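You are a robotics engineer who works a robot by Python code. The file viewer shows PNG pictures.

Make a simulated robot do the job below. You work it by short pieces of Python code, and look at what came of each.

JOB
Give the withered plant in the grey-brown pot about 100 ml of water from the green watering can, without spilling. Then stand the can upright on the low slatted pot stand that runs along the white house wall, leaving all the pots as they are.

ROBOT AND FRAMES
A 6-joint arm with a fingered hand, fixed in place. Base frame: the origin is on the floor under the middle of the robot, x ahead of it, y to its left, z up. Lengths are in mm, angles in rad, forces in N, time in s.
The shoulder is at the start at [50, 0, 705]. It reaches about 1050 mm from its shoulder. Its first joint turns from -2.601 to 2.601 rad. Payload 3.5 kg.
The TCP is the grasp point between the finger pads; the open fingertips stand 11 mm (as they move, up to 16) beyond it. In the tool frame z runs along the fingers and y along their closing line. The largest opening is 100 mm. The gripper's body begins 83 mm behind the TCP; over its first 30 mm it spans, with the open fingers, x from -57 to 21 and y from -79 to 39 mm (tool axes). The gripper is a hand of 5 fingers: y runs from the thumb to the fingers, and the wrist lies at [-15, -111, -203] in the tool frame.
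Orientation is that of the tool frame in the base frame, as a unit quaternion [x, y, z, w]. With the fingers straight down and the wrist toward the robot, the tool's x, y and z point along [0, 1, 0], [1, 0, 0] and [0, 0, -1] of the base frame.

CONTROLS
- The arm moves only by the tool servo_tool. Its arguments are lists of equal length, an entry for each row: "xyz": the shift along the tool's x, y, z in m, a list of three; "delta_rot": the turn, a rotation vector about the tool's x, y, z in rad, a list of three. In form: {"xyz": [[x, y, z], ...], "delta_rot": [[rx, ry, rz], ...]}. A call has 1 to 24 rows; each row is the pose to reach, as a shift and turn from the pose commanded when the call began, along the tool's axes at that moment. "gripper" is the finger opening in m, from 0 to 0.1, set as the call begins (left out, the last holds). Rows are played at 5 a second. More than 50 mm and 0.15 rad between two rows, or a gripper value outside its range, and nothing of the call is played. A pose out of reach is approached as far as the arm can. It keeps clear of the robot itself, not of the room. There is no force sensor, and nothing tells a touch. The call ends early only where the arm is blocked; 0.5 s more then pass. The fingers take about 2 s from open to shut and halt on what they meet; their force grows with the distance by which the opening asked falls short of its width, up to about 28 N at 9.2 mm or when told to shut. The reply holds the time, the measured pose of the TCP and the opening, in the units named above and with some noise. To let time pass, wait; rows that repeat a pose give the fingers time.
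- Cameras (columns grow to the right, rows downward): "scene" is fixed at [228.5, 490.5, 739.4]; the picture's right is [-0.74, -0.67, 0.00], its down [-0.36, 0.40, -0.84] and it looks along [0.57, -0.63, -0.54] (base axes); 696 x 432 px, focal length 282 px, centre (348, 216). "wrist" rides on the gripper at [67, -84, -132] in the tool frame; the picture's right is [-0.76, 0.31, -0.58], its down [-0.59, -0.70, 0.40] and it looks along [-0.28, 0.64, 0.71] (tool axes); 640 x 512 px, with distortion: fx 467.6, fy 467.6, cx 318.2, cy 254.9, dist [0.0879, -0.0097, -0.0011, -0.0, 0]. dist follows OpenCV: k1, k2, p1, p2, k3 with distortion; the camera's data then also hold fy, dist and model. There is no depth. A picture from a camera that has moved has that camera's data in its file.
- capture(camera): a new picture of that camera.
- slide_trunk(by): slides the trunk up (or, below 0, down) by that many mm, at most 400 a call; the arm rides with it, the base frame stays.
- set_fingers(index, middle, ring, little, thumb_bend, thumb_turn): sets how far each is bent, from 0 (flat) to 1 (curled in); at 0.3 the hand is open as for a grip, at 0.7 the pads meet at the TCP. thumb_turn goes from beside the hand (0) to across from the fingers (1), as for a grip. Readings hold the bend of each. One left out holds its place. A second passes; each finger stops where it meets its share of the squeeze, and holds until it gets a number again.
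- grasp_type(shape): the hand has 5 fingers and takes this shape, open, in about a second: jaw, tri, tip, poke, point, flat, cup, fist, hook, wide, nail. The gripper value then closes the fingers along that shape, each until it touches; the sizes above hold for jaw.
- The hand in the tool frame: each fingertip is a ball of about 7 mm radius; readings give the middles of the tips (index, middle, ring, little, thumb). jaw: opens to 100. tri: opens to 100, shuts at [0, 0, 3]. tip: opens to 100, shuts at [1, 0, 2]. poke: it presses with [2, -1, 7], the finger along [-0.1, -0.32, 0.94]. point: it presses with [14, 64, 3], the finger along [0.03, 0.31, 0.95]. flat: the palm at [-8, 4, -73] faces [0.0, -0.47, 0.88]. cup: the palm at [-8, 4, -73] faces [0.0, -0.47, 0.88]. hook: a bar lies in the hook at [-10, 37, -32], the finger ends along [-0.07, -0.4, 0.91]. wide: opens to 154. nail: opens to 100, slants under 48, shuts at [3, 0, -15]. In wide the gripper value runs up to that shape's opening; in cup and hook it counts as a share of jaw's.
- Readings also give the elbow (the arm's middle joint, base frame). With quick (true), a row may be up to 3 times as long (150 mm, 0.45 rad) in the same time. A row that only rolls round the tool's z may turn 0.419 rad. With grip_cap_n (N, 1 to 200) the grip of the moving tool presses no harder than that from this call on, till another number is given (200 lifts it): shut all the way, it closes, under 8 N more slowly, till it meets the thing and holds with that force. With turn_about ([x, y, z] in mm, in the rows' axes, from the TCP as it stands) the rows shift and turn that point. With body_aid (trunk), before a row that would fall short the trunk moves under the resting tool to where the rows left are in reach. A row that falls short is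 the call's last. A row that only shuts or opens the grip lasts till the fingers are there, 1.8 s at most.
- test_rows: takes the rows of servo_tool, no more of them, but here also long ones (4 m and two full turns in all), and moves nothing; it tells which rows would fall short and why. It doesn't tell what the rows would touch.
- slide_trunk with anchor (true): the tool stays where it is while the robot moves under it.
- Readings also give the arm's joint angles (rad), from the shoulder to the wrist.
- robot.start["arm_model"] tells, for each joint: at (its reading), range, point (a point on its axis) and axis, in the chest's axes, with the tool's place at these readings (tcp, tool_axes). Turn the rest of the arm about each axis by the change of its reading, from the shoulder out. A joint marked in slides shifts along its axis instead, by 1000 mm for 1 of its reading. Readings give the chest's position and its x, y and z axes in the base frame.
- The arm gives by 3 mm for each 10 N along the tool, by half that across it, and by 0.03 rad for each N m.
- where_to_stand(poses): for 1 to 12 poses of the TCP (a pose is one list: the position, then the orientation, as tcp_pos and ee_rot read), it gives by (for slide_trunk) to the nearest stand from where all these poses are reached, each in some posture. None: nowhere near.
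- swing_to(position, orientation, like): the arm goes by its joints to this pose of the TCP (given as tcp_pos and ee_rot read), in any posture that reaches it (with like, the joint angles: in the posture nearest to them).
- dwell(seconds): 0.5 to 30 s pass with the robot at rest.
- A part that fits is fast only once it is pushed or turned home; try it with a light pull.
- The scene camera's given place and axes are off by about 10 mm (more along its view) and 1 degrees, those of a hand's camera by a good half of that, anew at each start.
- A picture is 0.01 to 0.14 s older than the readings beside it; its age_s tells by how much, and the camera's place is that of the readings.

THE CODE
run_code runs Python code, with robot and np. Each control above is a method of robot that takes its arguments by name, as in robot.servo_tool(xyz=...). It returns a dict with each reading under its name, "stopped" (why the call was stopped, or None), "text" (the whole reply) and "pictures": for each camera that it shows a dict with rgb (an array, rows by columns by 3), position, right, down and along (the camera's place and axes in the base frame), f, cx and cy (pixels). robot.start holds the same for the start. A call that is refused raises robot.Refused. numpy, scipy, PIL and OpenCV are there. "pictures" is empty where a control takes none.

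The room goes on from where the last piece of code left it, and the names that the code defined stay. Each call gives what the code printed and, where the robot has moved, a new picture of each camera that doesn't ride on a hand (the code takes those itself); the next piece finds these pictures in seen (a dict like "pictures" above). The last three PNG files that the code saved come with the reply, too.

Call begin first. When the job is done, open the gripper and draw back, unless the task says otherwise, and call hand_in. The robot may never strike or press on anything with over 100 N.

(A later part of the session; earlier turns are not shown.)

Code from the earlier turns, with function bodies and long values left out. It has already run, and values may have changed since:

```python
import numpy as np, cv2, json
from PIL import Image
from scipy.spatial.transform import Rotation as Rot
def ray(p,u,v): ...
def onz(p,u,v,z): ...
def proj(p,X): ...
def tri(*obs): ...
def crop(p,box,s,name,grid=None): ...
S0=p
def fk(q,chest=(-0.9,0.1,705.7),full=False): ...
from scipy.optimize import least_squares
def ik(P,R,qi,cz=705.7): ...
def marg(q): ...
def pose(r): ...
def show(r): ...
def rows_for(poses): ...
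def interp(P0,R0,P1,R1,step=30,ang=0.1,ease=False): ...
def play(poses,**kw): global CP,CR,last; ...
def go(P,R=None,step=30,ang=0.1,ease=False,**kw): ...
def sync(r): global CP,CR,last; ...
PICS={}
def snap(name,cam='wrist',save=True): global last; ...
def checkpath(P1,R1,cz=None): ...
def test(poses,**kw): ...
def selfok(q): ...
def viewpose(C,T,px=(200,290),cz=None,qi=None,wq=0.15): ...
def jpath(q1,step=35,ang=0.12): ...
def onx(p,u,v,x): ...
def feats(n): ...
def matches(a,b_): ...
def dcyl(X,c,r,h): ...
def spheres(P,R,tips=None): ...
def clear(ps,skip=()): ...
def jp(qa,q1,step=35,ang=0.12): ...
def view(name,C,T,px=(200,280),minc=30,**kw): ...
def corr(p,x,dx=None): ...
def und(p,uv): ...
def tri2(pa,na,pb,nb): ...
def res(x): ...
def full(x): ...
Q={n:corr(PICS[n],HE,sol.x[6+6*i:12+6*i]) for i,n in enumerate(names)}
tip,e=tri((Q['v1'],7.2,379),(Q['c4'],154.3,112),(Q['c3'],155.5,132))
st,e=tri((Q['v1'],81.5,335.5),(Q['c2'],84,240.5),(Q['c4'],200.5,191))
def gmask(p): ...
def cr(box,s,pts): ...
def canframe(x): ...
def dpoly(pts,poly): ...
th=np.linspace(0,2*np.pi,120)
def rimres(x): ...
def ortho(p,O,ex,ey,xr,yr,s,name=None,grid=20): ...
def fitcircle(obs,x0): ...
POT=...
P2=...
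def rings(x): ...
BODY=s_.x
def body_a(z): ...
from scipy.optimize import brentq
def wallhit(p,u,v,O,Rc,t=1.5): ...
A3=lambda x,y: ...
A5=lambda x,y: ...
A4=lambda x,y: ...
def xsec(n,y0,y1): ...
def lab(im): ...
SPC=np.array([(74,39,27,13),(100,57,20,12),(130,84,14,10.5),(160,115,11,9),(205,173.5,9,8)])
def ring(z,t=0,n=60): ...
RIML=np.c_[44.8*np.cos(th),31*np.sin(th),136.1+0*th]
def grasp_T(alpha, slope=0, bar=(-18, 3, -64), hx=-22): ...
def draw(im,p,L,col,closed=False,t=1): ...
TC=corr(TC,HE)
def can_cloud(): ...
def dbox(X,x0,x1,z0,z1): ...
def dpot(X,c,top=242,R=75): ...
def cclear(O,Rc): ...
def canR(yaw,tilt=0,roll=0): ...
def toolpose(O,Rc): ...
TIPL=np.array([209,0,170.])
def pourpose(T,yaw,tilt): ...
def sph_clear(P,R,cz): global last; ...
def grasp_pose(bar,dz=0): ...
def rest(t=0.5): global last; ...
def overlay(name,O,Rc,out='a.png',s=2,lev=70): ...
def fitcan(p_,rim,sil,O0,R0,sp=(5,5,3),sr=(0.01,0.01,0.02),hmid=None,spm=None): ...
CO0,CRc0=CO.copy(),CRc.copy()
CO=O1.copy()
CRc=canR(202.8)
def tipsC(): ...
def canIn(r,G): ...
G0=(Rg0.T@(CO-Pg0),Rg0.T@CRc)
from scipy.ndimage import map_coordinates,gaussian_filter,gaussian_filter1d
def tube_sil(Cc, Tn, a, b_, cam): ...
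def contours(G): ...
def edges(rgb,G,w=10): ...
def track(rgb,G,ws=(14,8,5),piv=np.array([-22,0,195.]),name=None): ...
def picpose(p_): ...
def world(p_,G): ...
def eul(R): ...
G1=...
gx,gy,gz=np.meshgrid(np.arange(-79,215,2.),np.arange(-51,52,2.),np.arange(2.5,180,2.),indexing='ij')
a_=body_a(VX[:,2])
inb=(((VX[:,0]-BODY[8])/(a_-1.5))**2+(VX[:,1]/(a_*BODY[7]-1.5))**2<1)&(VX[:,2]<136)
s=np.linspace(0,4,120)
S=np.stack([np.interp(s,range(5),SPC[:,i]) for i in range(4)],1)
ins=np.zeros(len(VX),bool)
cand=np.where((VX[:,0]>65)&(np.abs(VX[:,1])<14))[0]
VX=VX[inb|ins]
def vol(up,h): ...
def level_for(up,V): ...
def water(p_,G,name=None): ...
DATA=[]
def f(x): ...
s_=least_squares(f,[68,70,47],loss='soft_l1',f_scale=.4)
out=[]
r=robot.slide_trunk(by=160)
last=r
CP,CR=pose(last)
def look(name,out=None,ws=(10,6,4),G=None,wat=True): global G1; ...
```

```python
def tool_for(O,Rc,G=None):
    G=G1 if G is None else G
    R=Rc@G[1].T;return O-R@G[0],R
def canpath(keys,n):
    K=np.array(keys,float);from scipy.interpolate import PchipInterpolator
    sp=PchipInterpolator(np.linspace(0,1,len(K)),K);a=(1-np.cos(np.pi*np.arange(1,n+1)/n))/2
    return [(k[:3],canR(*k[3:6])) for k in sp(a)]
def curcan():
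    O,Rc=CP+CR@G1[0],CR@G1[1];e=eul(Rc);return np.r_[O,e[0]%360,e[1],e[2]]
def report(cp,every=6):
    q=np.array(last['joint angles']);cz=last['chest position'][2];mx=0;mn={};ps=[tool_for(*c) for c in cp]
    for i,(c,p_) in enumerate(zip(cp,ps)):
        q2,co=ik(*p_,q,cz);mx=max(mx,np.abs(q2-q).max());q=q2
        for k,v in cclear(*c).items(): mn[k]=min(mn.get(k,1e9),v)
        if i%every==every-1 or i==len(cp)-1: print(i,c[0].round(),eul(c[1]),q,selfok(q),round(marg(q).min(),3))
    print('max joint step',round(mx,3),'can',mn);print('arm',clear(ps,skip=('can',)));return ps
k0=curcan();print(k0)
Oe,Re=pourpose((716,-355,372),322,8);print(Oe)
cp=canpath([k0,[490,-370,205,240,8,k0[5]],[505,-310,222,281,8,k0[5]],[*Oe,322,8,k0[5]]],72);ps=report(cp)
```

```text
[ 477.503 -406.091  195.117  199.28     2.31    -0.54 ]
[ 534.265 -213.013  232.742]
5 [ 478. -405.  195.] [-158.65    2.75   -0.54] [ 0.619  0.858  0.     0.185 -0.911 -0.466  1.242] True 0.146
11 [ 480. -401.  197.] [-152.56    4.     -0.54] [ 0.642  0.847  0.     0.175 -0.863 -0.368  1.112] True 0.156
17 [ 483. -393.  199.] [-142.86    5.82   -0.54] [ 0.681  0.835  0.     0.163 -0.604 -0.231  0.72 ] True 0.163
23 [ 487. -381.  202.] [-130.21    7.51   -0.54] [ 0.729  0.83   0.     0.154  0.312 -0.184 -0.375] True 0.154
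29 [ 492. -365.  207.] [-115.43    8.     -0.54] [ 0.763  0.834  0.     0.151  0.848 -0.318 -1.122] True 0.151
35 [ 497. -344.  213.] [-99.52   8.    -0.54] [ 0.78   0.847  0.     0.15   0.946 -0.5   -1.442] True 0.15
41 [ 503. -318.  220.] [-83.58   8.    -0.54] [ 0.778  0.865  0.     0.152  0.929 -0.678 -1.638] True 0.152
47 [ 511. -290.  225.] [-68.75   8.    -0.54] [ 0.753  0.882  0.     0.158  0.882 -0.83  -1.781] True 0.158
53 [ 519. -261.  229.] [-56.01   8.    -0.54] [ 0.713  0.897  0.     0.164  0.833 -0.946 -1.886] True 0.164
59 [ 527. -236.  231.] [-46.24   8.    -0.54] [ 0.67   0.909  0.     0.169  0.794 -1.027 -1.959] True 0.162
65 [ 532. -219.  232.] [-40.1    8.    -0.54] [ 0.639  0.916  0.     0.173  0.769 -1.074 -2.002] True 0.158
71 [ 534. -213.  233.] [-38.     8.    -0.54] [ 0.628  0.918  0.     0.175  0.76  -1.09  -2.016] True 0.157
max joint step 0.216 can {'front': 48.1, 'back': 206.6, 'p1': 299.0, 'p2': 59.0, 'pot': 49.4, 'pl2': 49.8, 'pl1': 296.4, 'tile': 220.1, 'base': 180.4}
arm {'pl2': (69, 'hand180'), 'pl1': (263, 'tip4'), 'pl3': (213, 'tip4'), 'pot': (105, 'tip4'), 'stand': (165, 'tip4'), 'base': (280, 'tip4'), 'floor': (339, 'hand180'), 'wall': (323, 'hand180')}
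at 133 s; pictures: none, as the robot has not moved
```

```python
cp=canpath([k0,[478,-400,240,199.3,10,k0[5]]],20);ps=report(cp,20);play(ps);rest(1);look('t10','a.png');show(last)
k0=curcan();print(k0)
Oe,Re=pourpose((716,-355,372),322,10);print(Oe)
cp=canpath([k0,[490,-370,240,240,k0[4],k0[5]],[505,-310,240,281,k0[4],k0[5]],[*Oe,322,k0[4],k0[5]]],96);ps=report(cp,12)
```

```text
19 [ 478. -400.  240.] [-160.7    10.     -0.54] [ 0.677  0.888  0.     0.139 -0.78  -0.377  1.173] True 0.139
max joint step 0.011 can {'front': 89.5, 'back': 268.9, 'p1': 482.0, 'p2': 180.6, 'pot': 90.0, 'pl2': 173.6, 'pl1': 480.8, 'tile': 350.6, 'base': 243.2}
arm {'pl2': (103, 'cam'), 'pl1': (365, 'cam'), 'pl3': (213, 'tip4'), 'pot': (107, 'tip4'), 'stand': (166, 'tip4'), 'base': (313, 'hand180'), 'floor': (340, 'hand180'), 'wall': (324, 'cam')}
t10 n 154 0.55 O [ 468.2 -403.9  239. ] ypr [-161.01    7.56   -0.39] tip [ 251.5 -479.7  380. ] V (np.float64(748.9), 40, np.float64(0.65)) inhand [-3.57  0.14 -0.46]
{'time_s': 138.0, 'tcp_pos': [489.1, -397.2, 372.1], 'ee_rot': [0.98, 0.197, 0.023, -0.002], 'opening': 0.0, 'bend': [1.0, 1.0, 1.0, 0.98, 0.78, 0.13], 'joint angles': [0.679, 0.89, 0.0, 0.14, -0.757, -0.384, 1.148], 'chest position': [0.0, -1.1, 963.6], 'stopped': None}
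[ 470.928 -403.761  240.241  199.15     7.67    -0.15 ]
[ 530.546 -210.107  240.875]
11 [ 473. -401.  240.] [-156.19    7.67   -0.15] [ 0.687  0.884  0.     0.136 -0.703 -0.326  1.029] True 0.136
23 [ 480. -392.  240.] [-142.92    7.67   -0.15] [ 0.717  0.876  0.     0.13  -0.233 -0.223  0.37 ] True 0.13
35 [ 489. -373.  240.] [-123.03    7.67   -0.15] [ 0.759  0.873  0.     0.128  0.679 -0.298 -0.825] True 0.128
47 [ 497. -344.  240.] [-99.51   7.67  -0.15] [ 0.788  0.881  0.     0.134  0.914 -0.553 -1.388] True 0.134
59 [ 506. -304.  240.] [-75.96   7.67  -0.15] [ 0.775  0.897  0.     0.146  0.886 -0.806 -1.674] True 0.146
71 [ 518. -259.  240.] [-56.01   7.67  -0.15] [ 0.717  0.912  0.     0.158  0.817 -0.988 -1.851] True 0.158
83 [ 527. -224.  241.] [-42.68   7.67  -0.15] [ 0.656  0.923  0.     0.166  0.764 -1.091 -1.954] True 0.165
95 [ 531. -210.  241.] [-38.     7.67  -0.15] [ 0.63   0.927  0.     0.17   0.745 -1.125 -1.987] True 0.162
max joint step 0.112 can {'front': 55.1, 'back': 216.0, 'p1': 298.3, 'p2': 62.3, 'pot': 59.3, 'pl2': 52.9, 'pl1': 295.5, 'tile': 227.1, 'base': 177.3}
arm {'pl2': (74, 'hand180'), 'pl1': (264, 'tip4'), 'pl3': (222, 'tip4'), 'pot': (138, 'tip4'), 'stand': (208, 'hand180'), 'base': (282, 'tip4'), 'floor': (385, 'hand180'), 'wall': (328, 'tip4')}
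at 138 s; pictures: scene, a.png
```

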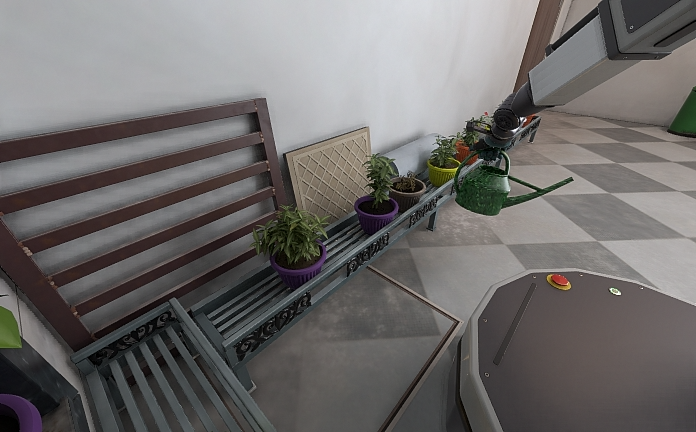

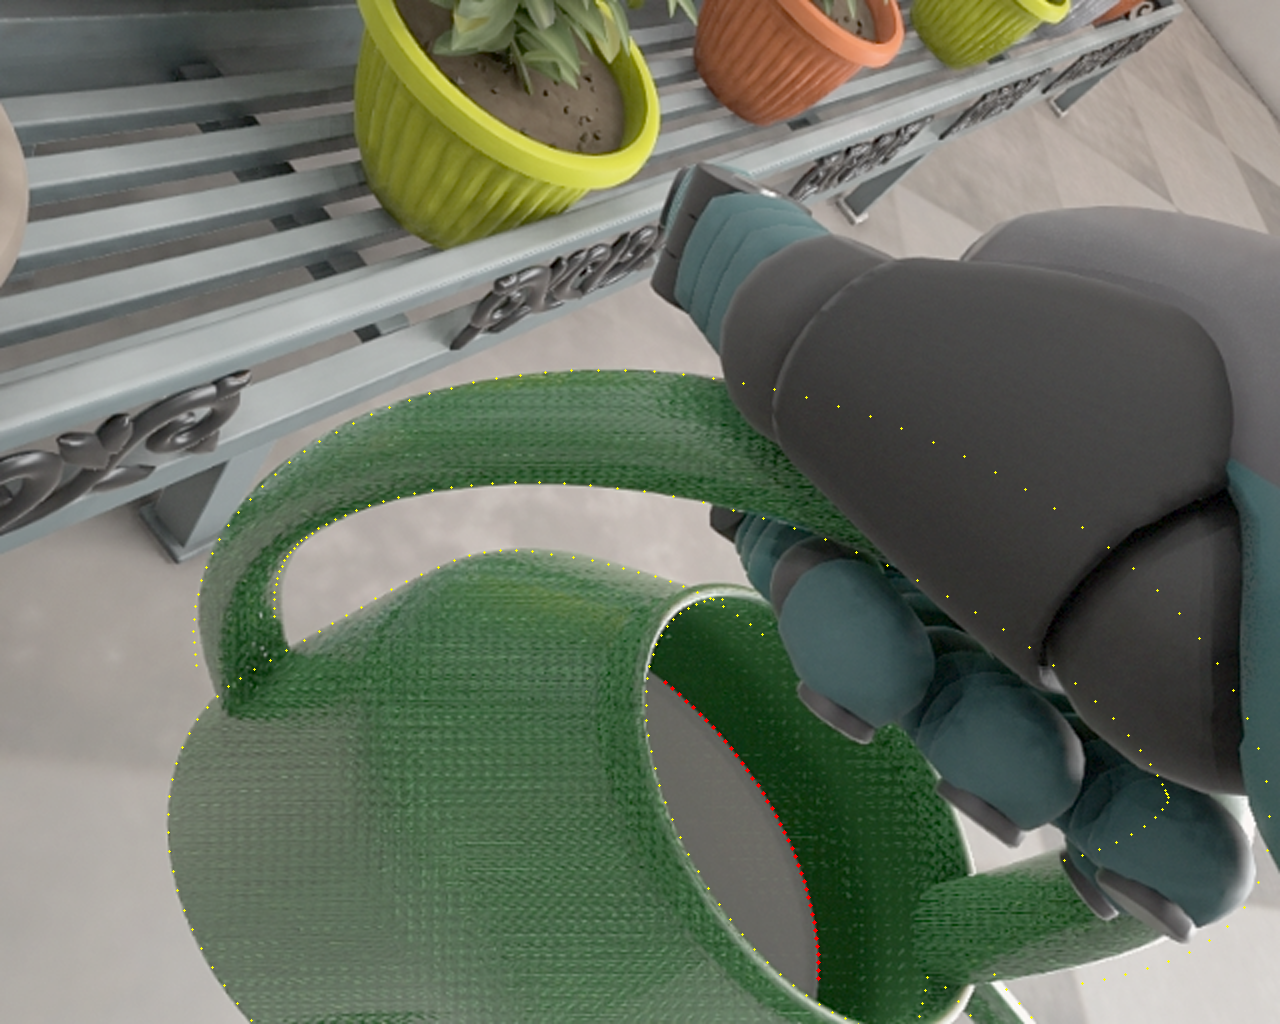

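```python
ok=play(ps[:48]);rest(0.5);look('turn1');
if ok:
    ok=play(ps[48:]);rest(1.5);look('turn2','a.png');show(last)
    sc=snap('s_turn2','scene',False);crop(sc,(330,80,530,250),6,'b.png',20)
```

```text
turn1 n 140 0.75 O [ 495.5 -345.   240.8] ypr [-100.44    8.29    0.11] tip [ 453.3 -572.4  378.9] V (np.float64(687.1), 38, np.float64(3.4)) inhand [-3.88  0.52 -0.16]
turn2 n 140 1.14 O [ 528.3 -210.   241.3] ypr [-38.4    8.57   0.23] tip [ 709.7 -354.6  378.3] V (np.float64(792.0), 35, np.float64(6.99)) inhand [-3.64  0.74 -0.38]
{'time_s': 160.5, 'tcp_pos': [512.6, -198.4, 372.1], 'ee_rot': [0.298, 0.954, 0.014, -0.022], 'opening': 0.0, 'bend': [1.0, 1.0, 1.0, 0.98, 0.78, 0.13], 'joint angles': [0.634, 0.927, 0.0, 0.169, 0.745, -1.127, -1.983], 'chest position': [0.1, -0.8, 963.6], 'stopped': None}
at 161 s; pictures: scene, a.png, b.png
```

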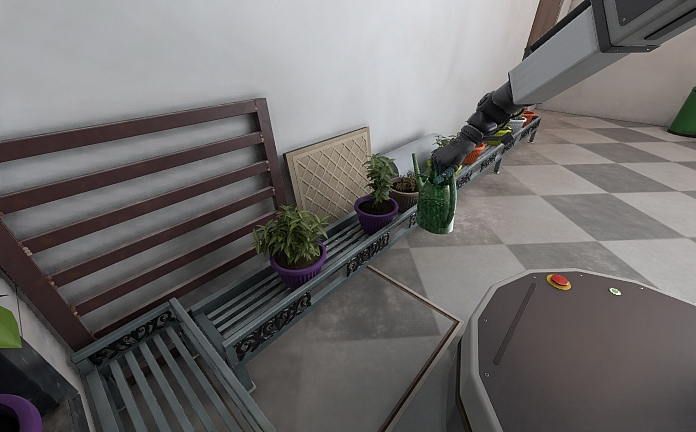

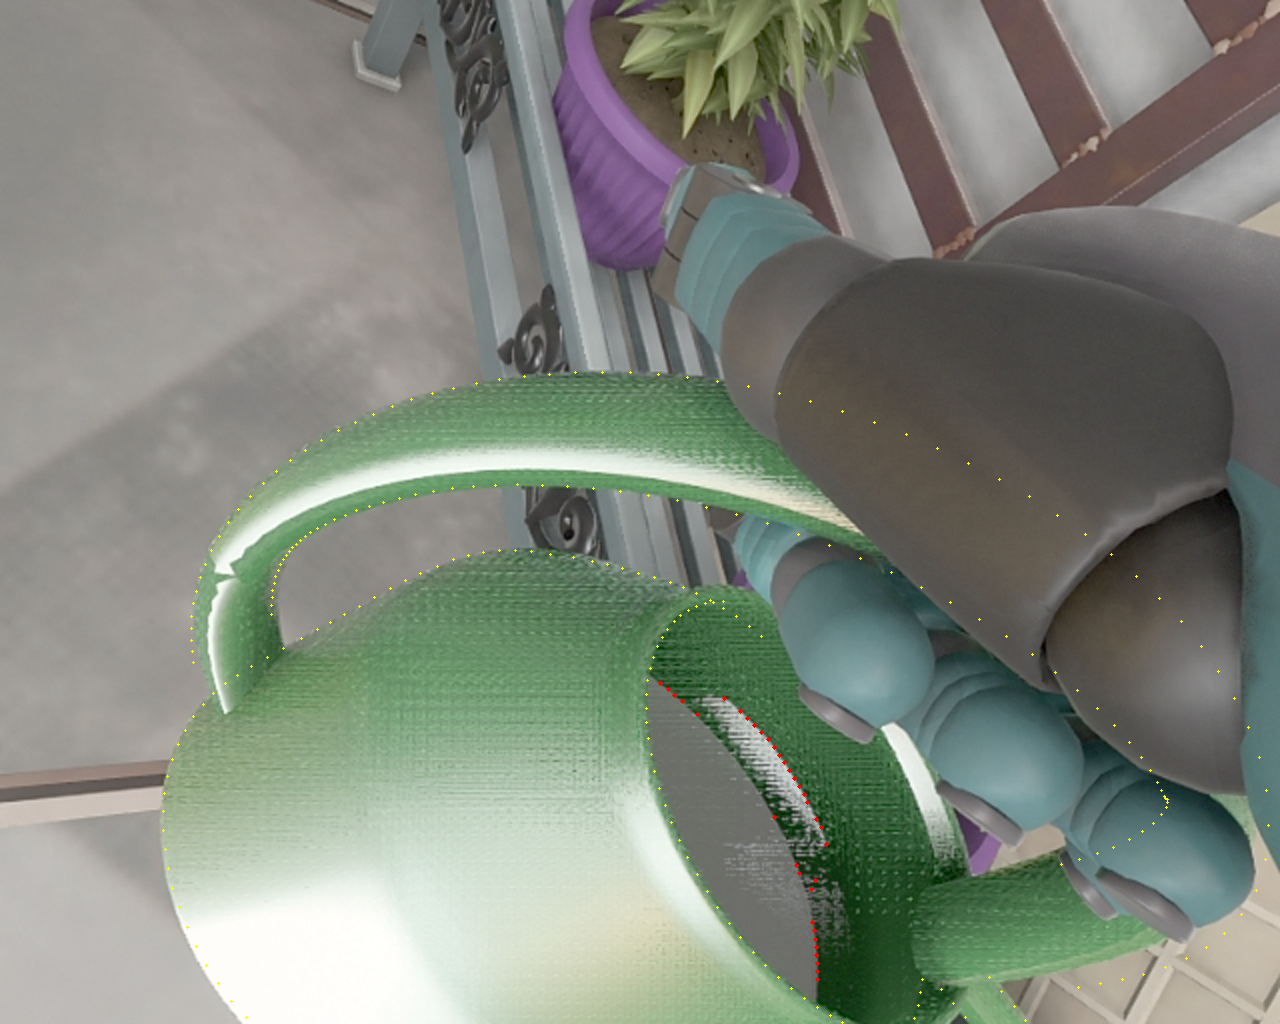

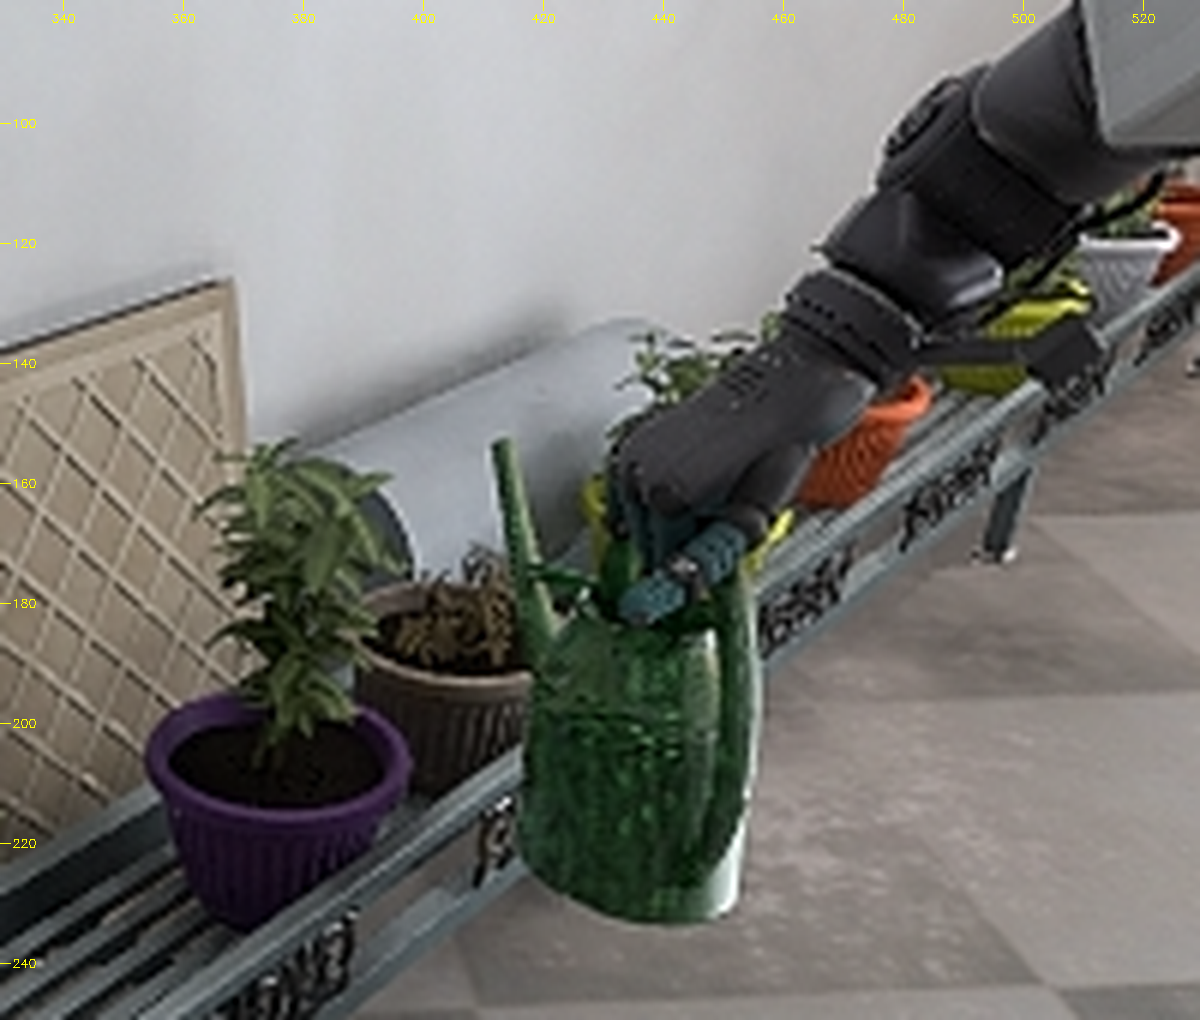

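```python
def water(p_,G,name=None):
    O,Rc=world(p_,G);up=Rc[2].copy();a=gaussian_filter(p_['rgb'].astype(float),(.6,.6,0))
    rimuv=proj(TC,G[0]+(RIML*[.93,.90,1])@G[1].T).astype(np.float32);mask=np.zeros((512,640),np.uint8);cv2.fillPoly(mask,[rimuv.round().astype(np.int32)],1)
    grey=(mask>0)&(np.abs(a[...,1]-a[...,0])<6)&(np.abs(a[...,2]-a[...,0])<7)&(a[...,0]>25)&(a[...,0]<130)
    if grey.sum()<100: return None
    wc=np.median(a[grey],0);pts=[];hs=[];phs=[]
    for ph in np.arange(6,110,1.5):
        z=np.arange(30,118,.25);aa=body_a(z);c,s=np.cos(np.radians(ph)),np.sin(np.radians(ph));L=np.c_[BODY[8]+(aa-1.5)*c,(aa*BODY[7]-1.5)*s,z]
        uv=proj(TC,G[0]+L@G[1].T);vis=map_coordinates(mask,[uv[:,1],uv[:,0]],order=0,mode='constant')>0
        col=np.stack([map_coordinates(a[...,k],[uv[:,1],uv[:,0]],order=1,mode='nearest') for k in range(3)],1)
        rb=(col[:,0]+col[:,2])/(wc[0]+wc[2]);isw=vis&(np.abs(rb-1)<.25)&(np.abs(col[:,1]-col[:,0])<9)
        for i in range(14,len(z)-8):
            if rb[i]>=.62>rb[i+1] and isw[i-14:i-4].all() and vis[i:i+8].all():
                if rb[i+2:i+8].min()<.5:
                    k=i+(rb[i]-.62)/(rb[i]-rb[i+1]);Lp=np.array([np.interp(k,range(len(z)),L[:,j]) for j in range(3)]);pts.append(Lp);hs.append(Lp@up);phs.append(ph)
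                break
    if len(hs)<5: return None
    pts=np.array(pts);hs=np.array(hs);phs=np.array(phs)
    fit=least_squares(lambda x:x[0]+x[1]*(phs-45)-hs,[np.median(hs),0],loss='cauchy',f_scale=.4);h=fit.x[0]
    if name:
        im=cv2.resize((255*(p_['rgb']/255.)**.6).astype(np.uint8),None,fx=2,fy=2,interpolation=cv2.INTER_CUBIC)
        for u in proj(TC,G[0]+pts@G[1].T): cv2.circle(im,tuple(np.round(u*2+.5).astype(int)),2,(255,0,0),-1)
        for u in proj(TC,G[0]+contours(G)[0]@G[1].T): cv2.circle(im,tuple(np.round(u*2+.5).astype(int)),1,(255,255,0),-1)
        Image.fromarray(im).save(name)
    return dict(V=round(float(vol(up,h)),1),n=len(hs),sd=round(float(np.median(np.abs(fit.fun))),2),pts=pts,hs=hs,up=up,h=h,phs=phs)
for n in ('up1','t10','turn1','turn2'):
    w_=water(PICS[n],PICS[n]['G'],'a.png');print(n,w_['V'],w_['n'],w_['sd'],eul(world(PICS[n],PICS[n]['G'])[1]))
# scene calibration
s=lambda x,y:(330+x/5-.5,100+y/5-.5)
PTS=[(tip,s(1138,795)),(st,s(1003,822)),(np.array([947.3,-380.9,426.2]),s(192,133)),(onz(Q['v6'],247,157,0),s(398,742)),(onz(Q['v1'],286,418,0),s(880,722)),(onz(Q['v5'],57,27,0),(464,322)),(onz(Q['c4'],72,237,0),s(1335,706))]
CIR=[(POT,[s(483,437),s(440,398),s(320,392)]),(P2,[s(120,525),s(345,535),s(170,480)])]
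print([ (X.round(),(proj(S0,X)[0]-uv).round(1)) for X,uv in PTS])
def f(x):
    c=corr(S0,x);r=[(proj(c,X)[0]-uv) for X,uv in PTS]
    for C,pp in CIR: r.append(dpoly(np.array(pp),proj(c,np.c_[C[0]+C[3]*np.cos(th),C[1]+C[3]*np.sin(th),C[2]+0*th])))
    return np.r_[np.concatenate(r),x[:3]/12,x[3:]/20]
s_=least_squares(f,np.zeros(6),loss='soft_l1');SE=s_.x;print(SE,s_.fun.round(1));SC=corr(S0,SE)
O,Rc=world(PICS['turn2'],G1);print('tip predicted in scene',proj(SC,O+Rc@[205,0,173.5]),'seen',(330+502/6-.5,80+438/6-.5))
```

```text
up1 725.9 45 0.04 [-160.74    2.25   -0.28]
t10 743.0 52 0.06 [-161.01    7.56   -0.39]
turn1 674.7 49 0.15 [-100.44    8.29    0.11]
turn2 747.3 39 0.18 [-38.4    8.57   0.23]
[(array([ 204., -382.,  173.]), array([-5.2,  4.8])), (array([ 257., -383.,  119.]), array([-4. ,  4.6])), (array([ 947., -381.,  426.]), array([-6.7,  4.3])), (array([ 655., -326.,    0.]), array([-4.2,  4. ])), (array([ 379., -614.,    0.]), array([-6. ,  3.8])), (array([ 343., -136.,    0.]), array([-5.1,  4.4])), (array([  95., -898.,    0.]), array([-4.,  4.]))]
[-13.754   5.176  -3.436 -11.986  -4.924  -3.883] [ 0.2  0.4  1.   0.1 -1.4 -0.4  0.2 -0.5 -1.7 -0.3 -0.4 -0.9  0.6  0.3  0.4  0.5  0.2  0.6  0.2  0.5 -1.1  0.4 -0.3 -0.6 -0.2 -0.2]
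tip predicted in scene [[413.805 152.888]] seen (413.1666666666667, 152.5)
at 161 s; pictures: a.png
```

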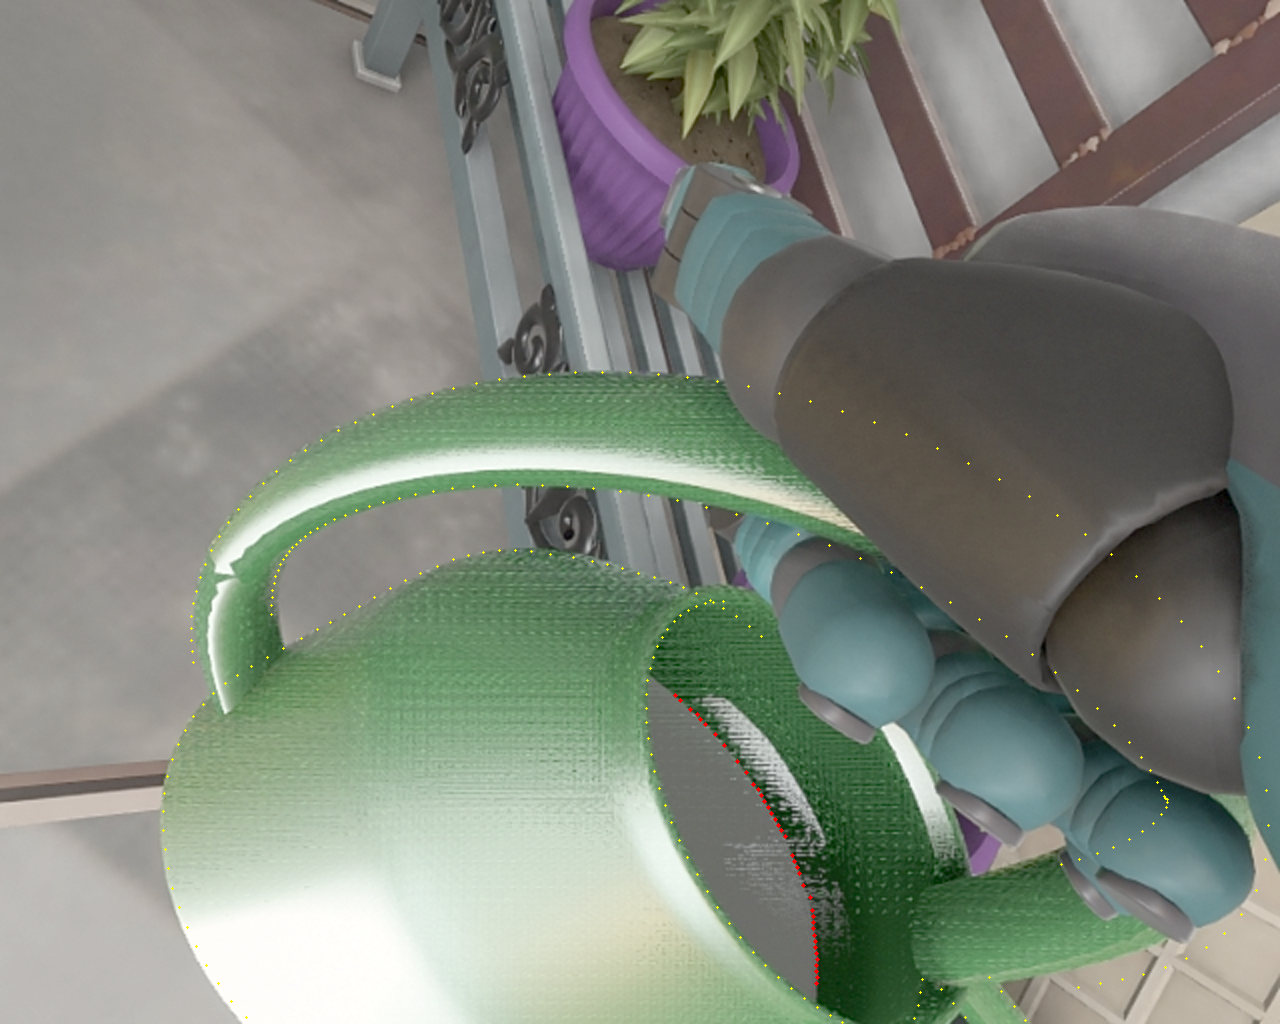

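```python
LIP=np.array([716.,-355,0])
def tipstate(O,Rc): e=eul(Rc);return np.r_[O+Rc@TIPL,e[0],e[1],e[2]]
def move_tip(dt,n,ease=True):
    # dt: change of (tip xyz, yaw, tilt, roll) of the can, taken as rigid in the hand
    s0=tipstate(CP+CR@G1[0],CR@G1[1]);Rc0=canR(*s0[3:]);Rerr=Rc0.T@(CR@G1[1]);cp=[]
    for i in range(1,n+1):
        a=(1-np.cos(np.pi*i/n))/2 if ease else i/n;s1=s0+np.array(dt)*a;Rc=canR(*s1[3:])@Rerr;cp.append((s1[:3]-Rc@TIPL,Rc))
    mn=min(min(cclear(*c).values()) for c in cp[-1:]+cp[n//2:n//2+1])
    if mn<8: print('too close',cclear(*cp[-1]));return False
    return play([tool_for(*c) for c in cp])
O,Rc,w_=look('r8')
for tilt,z in ((14,345),(18.5,320),(21.5,300)):
    st_=tipstate(O,Rc);d=np.r_[LIP[:2]-st_[:2],z-st_[2],0,tilt-st_[4],0]
    if not move_tip(d,16): break
    rest(3);O,Rc,w_=look('r%d'%tilt,'a.png');print(last['joint angles'],last['bend'])
    if eul(Rc)[1]>23: break
sc=snap('s_r21','scene',False);crop(sc,(360,120,480,230),9,'b.png',20);print(proj(SC,O+Rc@[205,0,173.5]))
```

```text
r8 n 139 1.12 O [ 528.2 -210.1  241.2] ypr [-38.52   8.59   0.15] tip [ 709.5 -354.9  378. ] V (749.9, 40, 0.14) inhand [-3.75  0.76 -0.44]
r14 n 141 1.14 O [ 528.6 -205.2  229.2] ypr [-40.13  12.99   0.18] tip [ 713.2 -361.5  347.8] V (762.0, 44, 0.28) inhand [-5.4  -0.13 -0.06]
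[0.628, 0.934, 0.0, 0.197, 0.723, -1.203, -1.909] [1.0, 1.0, 1.0, 0.98, 0.78, 0.13]
r18 n 140 0.94 O [ 527.1 -200.3  224.6] ypr [-41.33  16.14  -1.05] tip [ 715.4 -361.8  329.8] V (725.2, 39, 0.1) inhand [-6.68 -2.59 -0.84]
[0.616, 0.937, 0.0, 0.22, 0.709, -1.278, -1.834] [1.0, 1.0, 1.0, 1.0, 0.78, 0.13]
r21 n 76 0.43 O [ 502.6 -197.9  220.9] ypr [-47.42  25.44 -11.28] tip [ 703.3 -367.   281.7] V (1068.7, 13, 0.21) inhand [-11.99   1.75  -8.47]
[0.609, 0.937, 0.0, 0.241, 0.703, -1.342, -1.773] [1.0, 1.0, 1.0, 1.0, 0.78, 0.13]
[[413.383 177.063]]
at 180 s; pictures: scene, a.png, b.png
```

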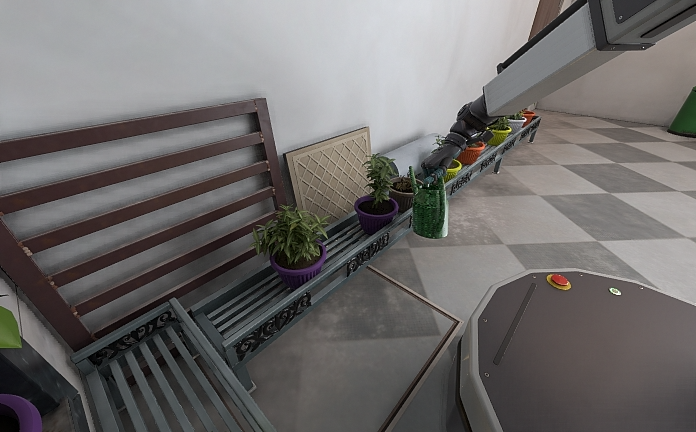

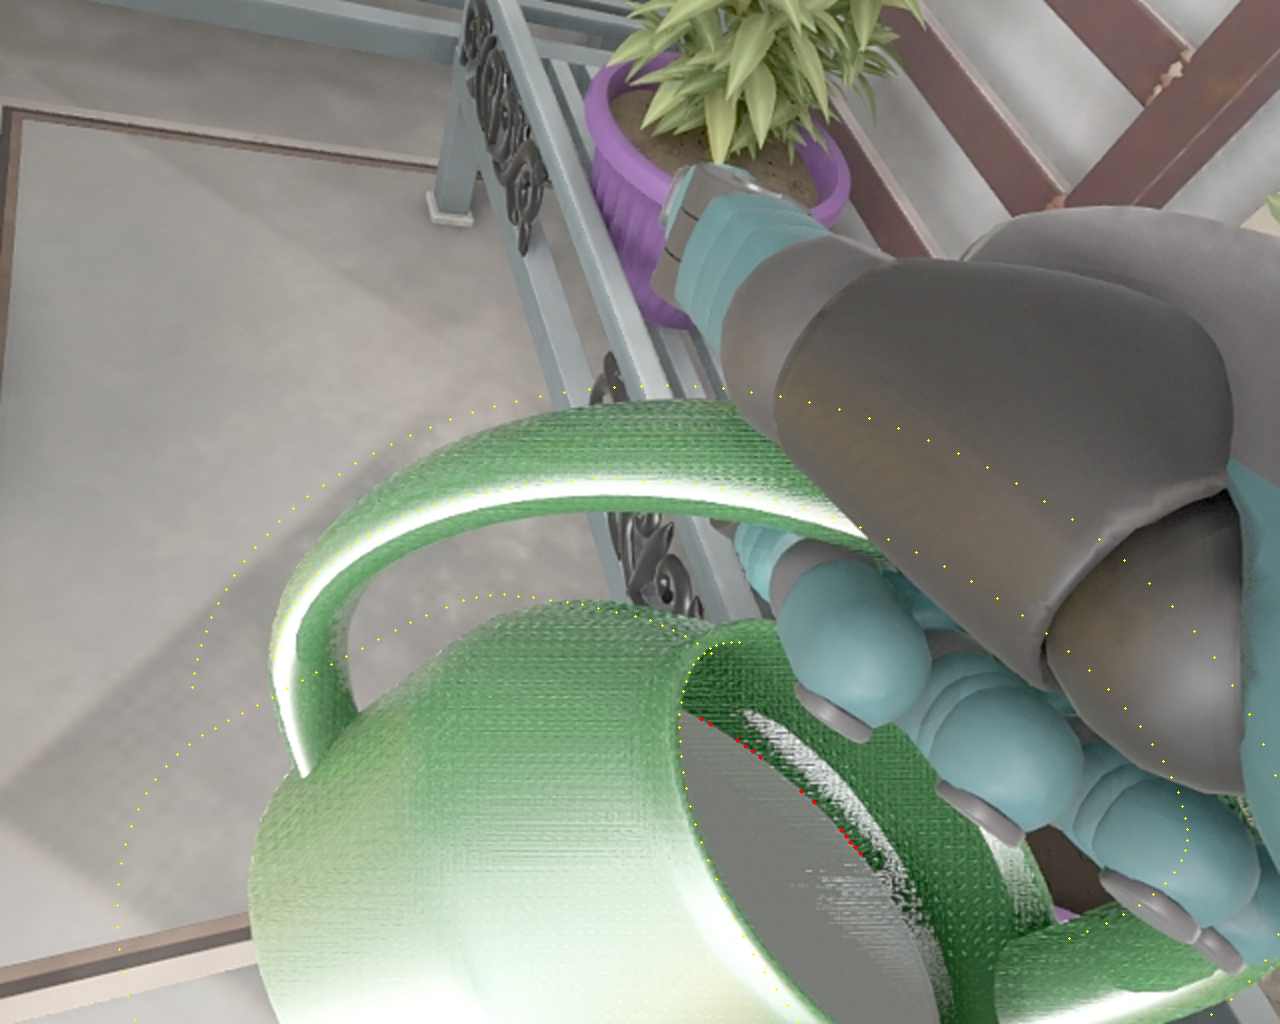

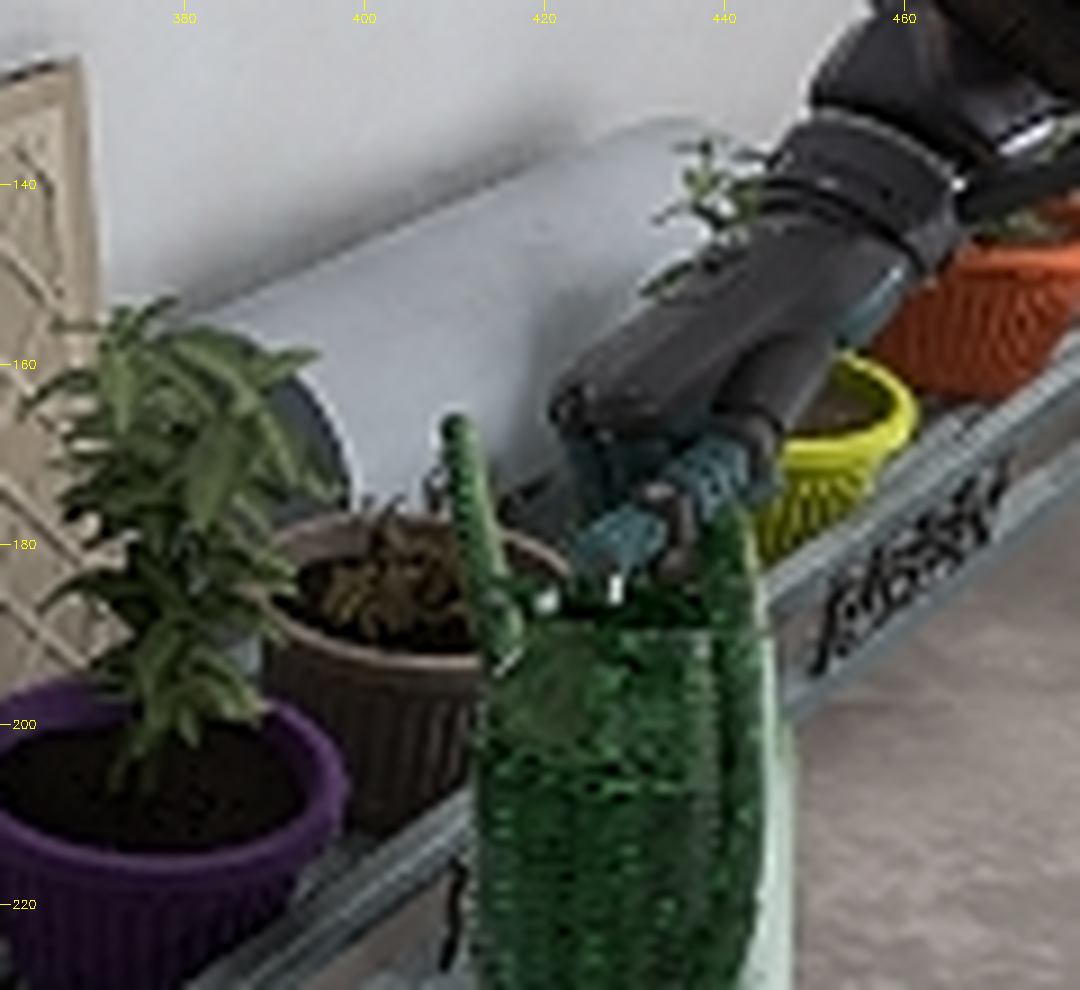

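```python
PIV=np.array([-22,0,195.])
def perturb(G,rv,dt=(0,0,0)):
    Rn=G[1]@Rot.from_rotvec(np.radians(rv)).as_matrix();return G[0]+G[1]@PIV+np.array(dt)-Rn@PIV,Rn
def score(rgb,G):
    E=edges(rgb,G,4);
    if len(E)<10: return 0
    L=np.array([e[0] for e in E]);U=np.array([e[1] for e in E]);Nn=np.array([e[2] for e in E])
    r=((proj(TC,G[0]+L@G[1].T)-U)*Nn).sum(1);return np.exp(-r*r/(2*1.2**2)).sum()
def track2(rgb,G,ps=(0,-2,-4,2,4,-6)):
    best=None
    for dp in ps:
        try: g,ne,e=track(rgb,perturb(G,(0,dp,0)),ws=(12,8,5,4))
        except Exception: continue
        sc=score(rgb,g)
        if best is None or sc>best[0]: best=(sc,g,ne,e)
    return best
Gp=PICS['r8']['G']
for n in ('r8','r14','r18','r21'):
    sc,g,ne,e=track2(PICS[n]['rgb'],Gp);Gp=g;PICS[n]['G']=g;O,Rc=world(PICS[n],g);w_=water(PICS[n],g)
    print(n,round(sc),ne,round(e,2),eul(Rc),(O+Rc@TIPL).round(1),w_['V'],eul(G0[1].T@g[1]),g[0]+g[1]@PIV,proj(SC,O+Rc@[205,0,173.5]))
G1=Gp;track(PICS['r21']['rgb'],G1,ws=(4,),name='a.png');print('seen tip',360+455/9-.5,120+415/9-.5)
```

```text
r8 79 140 1.18 [-38.56   8.63   0.13] [ 709.5 -355.   377.8] 750.7 [-3.79  0.8  -0.46] [-22.641   0.663 -65.062] [[413.897 153.005]]
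r14 82 142 1.08 [-39.68  12.88   0.13] [ 713.9 -360.3  349. ] 757.8 [-4.96 -0.24 -0.21] [-22.16   -0.546 -65.321] [[412.544 159.907]]
r18 83 140 0.9 [-41.57  16.18  -1.17] [ 714.9 -362.2  329.2] 729.5 [-6.91 -2.54 -0.88] [-22.389  -0.933 -66.032] [[411.854 164.783]]
r21 81 135 0.87 [-43.32  15.99  -1.04] [ 716.8 -367.9  324.9] 761.9 [-8.49 -7.82  0.14] [-20.787  -2.785 -69.478] [[412.056 165.312]]
seen tip 410.05555555555554 165.61111111111111
at 180 s; pictures: a.png
```

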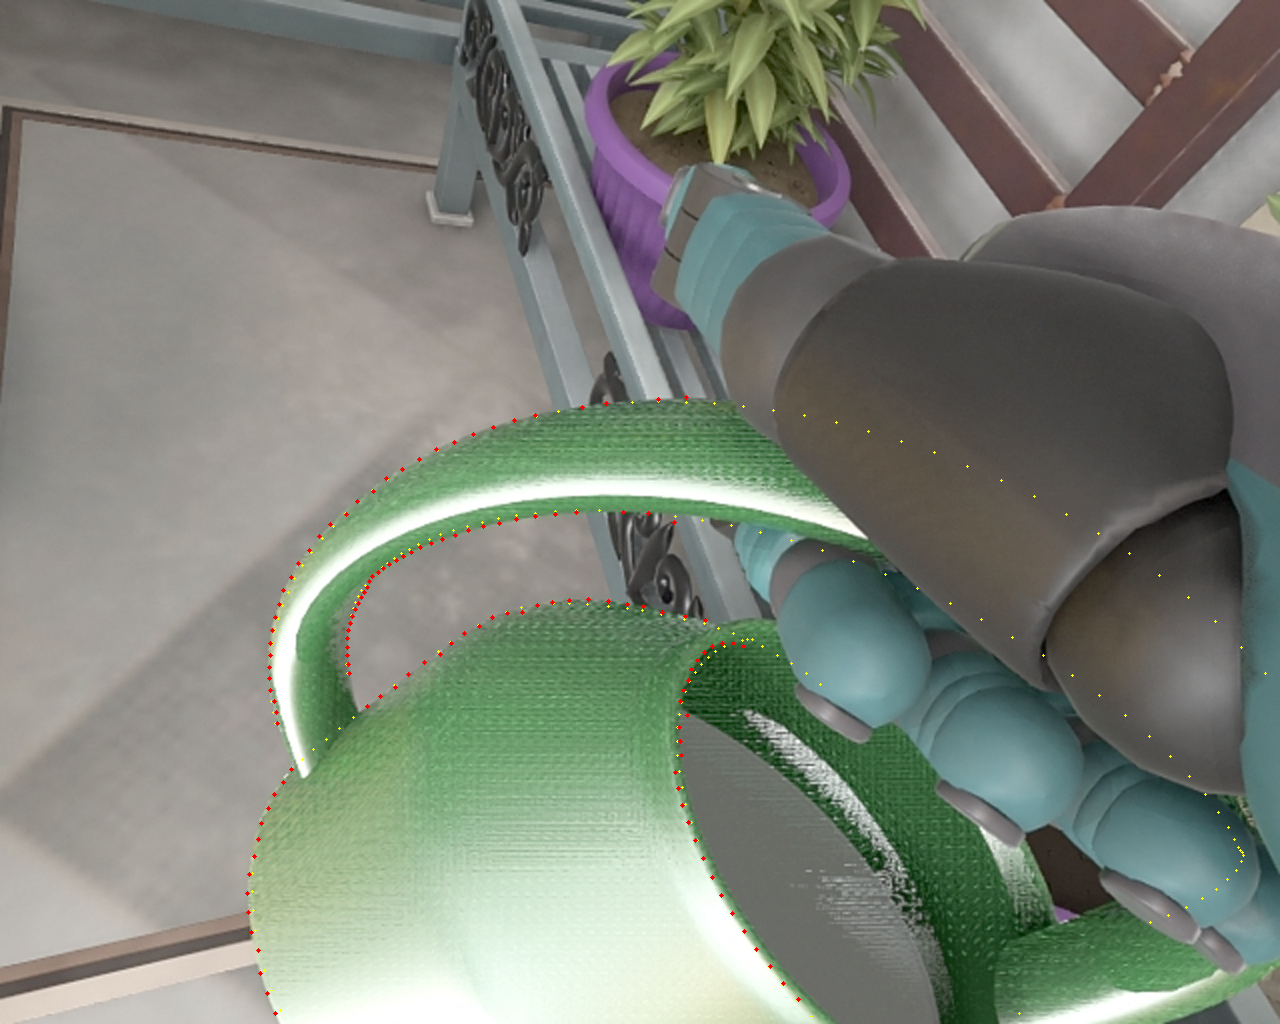

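```python
def look(name,out=None,ps=(0,-2,-4,2),wat=True):
    global G1
    p_=snap(name,'wrist',False);sc,G1,ne,e=track2(p_['rgb'],G1,ps);O,Rc=world(p_,G1);p_['G']=G1
    w_=water(p_,G1,out) if wat else None;p_['w']=w_
    print(name,'sc',round(sc),'ypr',eul(Rc),'tip',(O+Rc@TIPL).round(1),'V',None if w_ is None else (w_['V'],w_['n'],w_['sd']),'inhand',eul(G0[1].T@G1[1]),(G1[0]+G1[1]@PIV).round(1))
    return O,Rc,w_
for lag in (-8,-14):
  for yaw in (-43,-48,-53):
    g=perturb(G1,(0,lag+7.8,0));O_,R_=pourpose((718,-352,295),yaw,29.5);P,R=tool_for(O_,R_,g)
    q,c=ik(P,R,np.array(last['joint angles']),963.6);print(lag,yaw,q,cclear(O_,R_),clear([(P,R)],skip=('can',))['pl2'])
O,Rc,w_=look('a0')
st_=tipstate(O,Rc);move_tip(np.r_[LIP[:2]-st_[:2],310-st_[2],0,5,0],14);rest(3);O,Rc,w_=look('a1','a.png');print(last['joint angles'],last['bend'],last['fingertips'])
```

```text
-8 -43 [ 0.608  0.973  0.     0.278  0.733 -1.563 -1.617] {'front': 39.2, 'back': 161.5, 'p1': 267.9, 'p2': 52.1, 'pot': 22.3, 'pl2': 36.8, 'pl1': 263.9, 'tile': 203.3, 'base': 177.4} (32, 'hand180')
-8 -48 [ 0.59   0.968  0.     0.272  0.79  -1.499 -1.558] {'front': 35.4, 'back': 161.3, 'p1': 245.0, 'p2': 40.4, 'pot': 22.3, 'pl2': 21.5, 'pl1': 240.8, 'tile': 203.0, 'base': 188.4} (16, 'hand180')
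-8 -53 [ 0.571  0.963  0.     0.267  0.845 -1.432 -1.501] {'front': 30.9, 'back': 161.1, 'p1': 222.7, 'p2': 27.7, 'pot': 22.3, 'pl2': 6.1, 'pl1': 218.3, 'tile': 202.7, 'base': 201.8} (1, 'hand180')
-14 -43 [ 0.61   0.971  0.     0.292  0.745 -1.645 -1.556] {'front': 39.2, 'back': 161.5, 'p1': 267.9, 'p2': 52.1, 'pot': 22.3, 'pl2': 36.8, 'pl1': 263.9, 'tile': 203.3, 'base': 177.4} (32, 'hand180')
-14 -48 [ 0.594  0.966  0.     0.286  0.807 -1.581 -1.499] {'front': 35.4, 'back': 161.3, 'p1': 245.0, 'p2': 40.4, 'pot': 22.3, 'pl2': 21.5, 'pl1': 240.8, 'tile': 203.0, 'base': 188.4} (17, 'hand180')
-14 -53 [ 0.577  0.961  0.     0.28   0.865 -1.514 -1.445] {'front': 30.9, 'back': 161.1, 'p1': 222.7, 'p2': 27.7, 'pot': 22.3, 'pl2': 6.1, 'pl1': 218.3, 'tile': 202.7, 'base': 201.8} (1, 'hand180')
a0 sc 84 ypr [-42.54  15.56  -0.06] tip [ 718.5 -366.1  327.1] V (740.6, 33, 0.18) inhand [-7.73 -8.27  0.8 ] [-19.9  -3.5 -69.8]
a1 sc 86 ypr [-43.19  19.52  -0.39] tip [ 716.1 -357.8  312.6] V (765.3, 38, 0.15) inhand [-8.5  -9.34  0.47] [-20.5  -2.5 -69.8]
[0.604, 0.941, 0.0, 0.251, 0.71, -1.412, -1.719] [1.0, 1.0, 1.0, 1.0, 0.78, 0.13] [[5.9, -16.9, -56.7], [-10.0, -20.5, -62.0], [-26.5, -23.1, -69.1], [-41.0, -21.1, -67.9], [38.2, 52.2, -42.3]]
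at 186 s; pictures: scene, a.png
```

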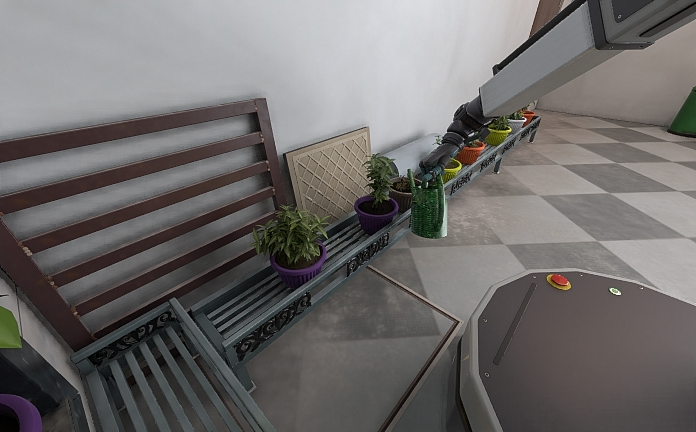

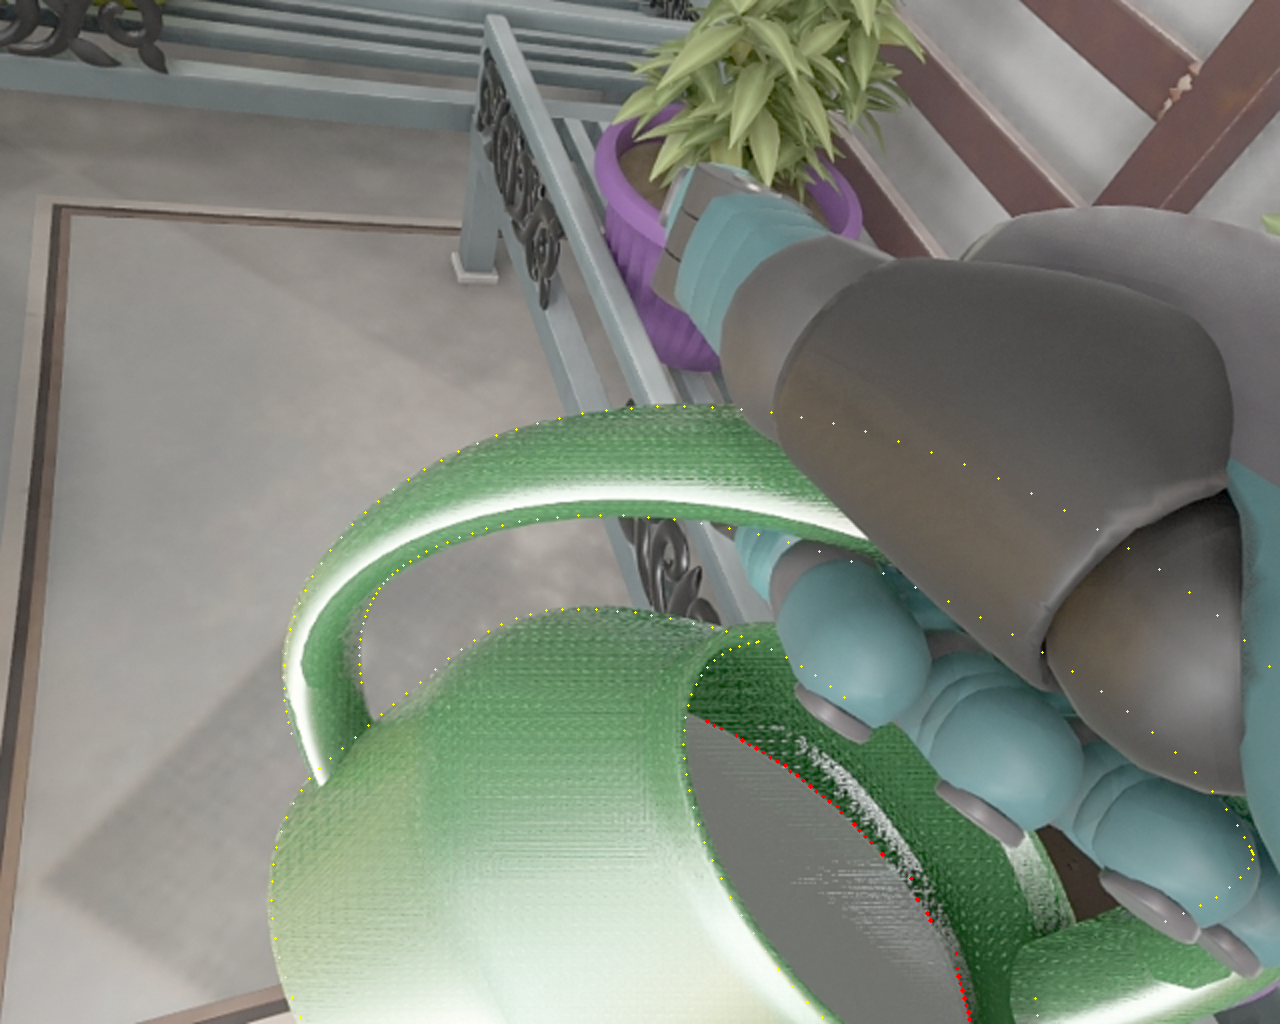

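```python
r=robot.slide_trunk(by=40,anchor=True);last=r;print(r['text']);rest(3);print(pose(last)[0]-CP);CP,CR=pose(last)
O,Rc,w_=look('a2')
def plan_tip(dt,n):
    s0=tipstate(CP+CR@G1[0],CR@G1[1]);cp=[]
    for i in range(1,n+1):
        s1=s0+np.array(dt)*i/n;Rc=canR(*s1[3:]);cp.append(tool_for(s1[:3]-Rc@TIPL,Rc))
    return cp
for dy in (0,-3):
    print(dy,test(plan_tip([0,0,-18,dy,20,0],20))['text'][:330])
```

```text
time_s: 187.6
tcp_pos: [528.3, -183.1, 358.6]
ee_rot: [0.292, 0.934, 0.088, -0.187]
opening: 0.0
shape: hook
bend: [1.0, 1.0, 1.0, 1.0, 0.78, 0.13]
fingertips: [[5.9, -16.9, -56.7], [-10.0, -20.5, -62.0], [-26.5, -23.1, -69.1], [-41.0, -21.1, -67.9], [38.2, 52.2, -42.3]]
joint angles: [0.604, 0.941, 0.0, 0.251, 0.71, -1.412, -1.721]
elbow: [471.8, -291.5, 590.2]
out of reach, approached as far as the arm can: row 1
trunk travel left (down, up): [-459.0, 251.0]
chest position: [0.3, -0.9, 963.5]
chest axes: [[1.0, 0.0, 0.0003], [0.0, 1.0, 0.0002], [-0.0003, -0.0002, 1.0]]
[-0.623 -2.272  0.296]
a2 sc 86 ypr [-43.08  19.38  -0.52] tip [ 716.7 -357.9  314.1] V (764.0, 40, 0.19) inhand [-8.49 -9.38  0.34] [-20.4  -3.1 -70.6]
0 would fall short: row 13, 14, 15, 16, 17, 18, 19, 20 (row 13: the arm would meet the robot's body; short by 7.0 mm and 0.035 rad; no clear posture reaches the last pose from here; it does with the tool turned by [-0.157, -0.209, -0.017] rad about the base axes; with body_aid the robot looks for a place from which the rows are in
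-3 would fall short: row 13, 14, 15, 16, 17, 18, 19, 20 (row 13: the arm would meet the robot's body; short by 6.0 mm and 0.035 rad; no clear posture reaches the last pose from here; it does with the tool turned by [0.0, -0.209, -0.14] rad about the base axes; with body_aid the robot looks for a place from which the rows are in rea
at 191 s; pictures: scene
```

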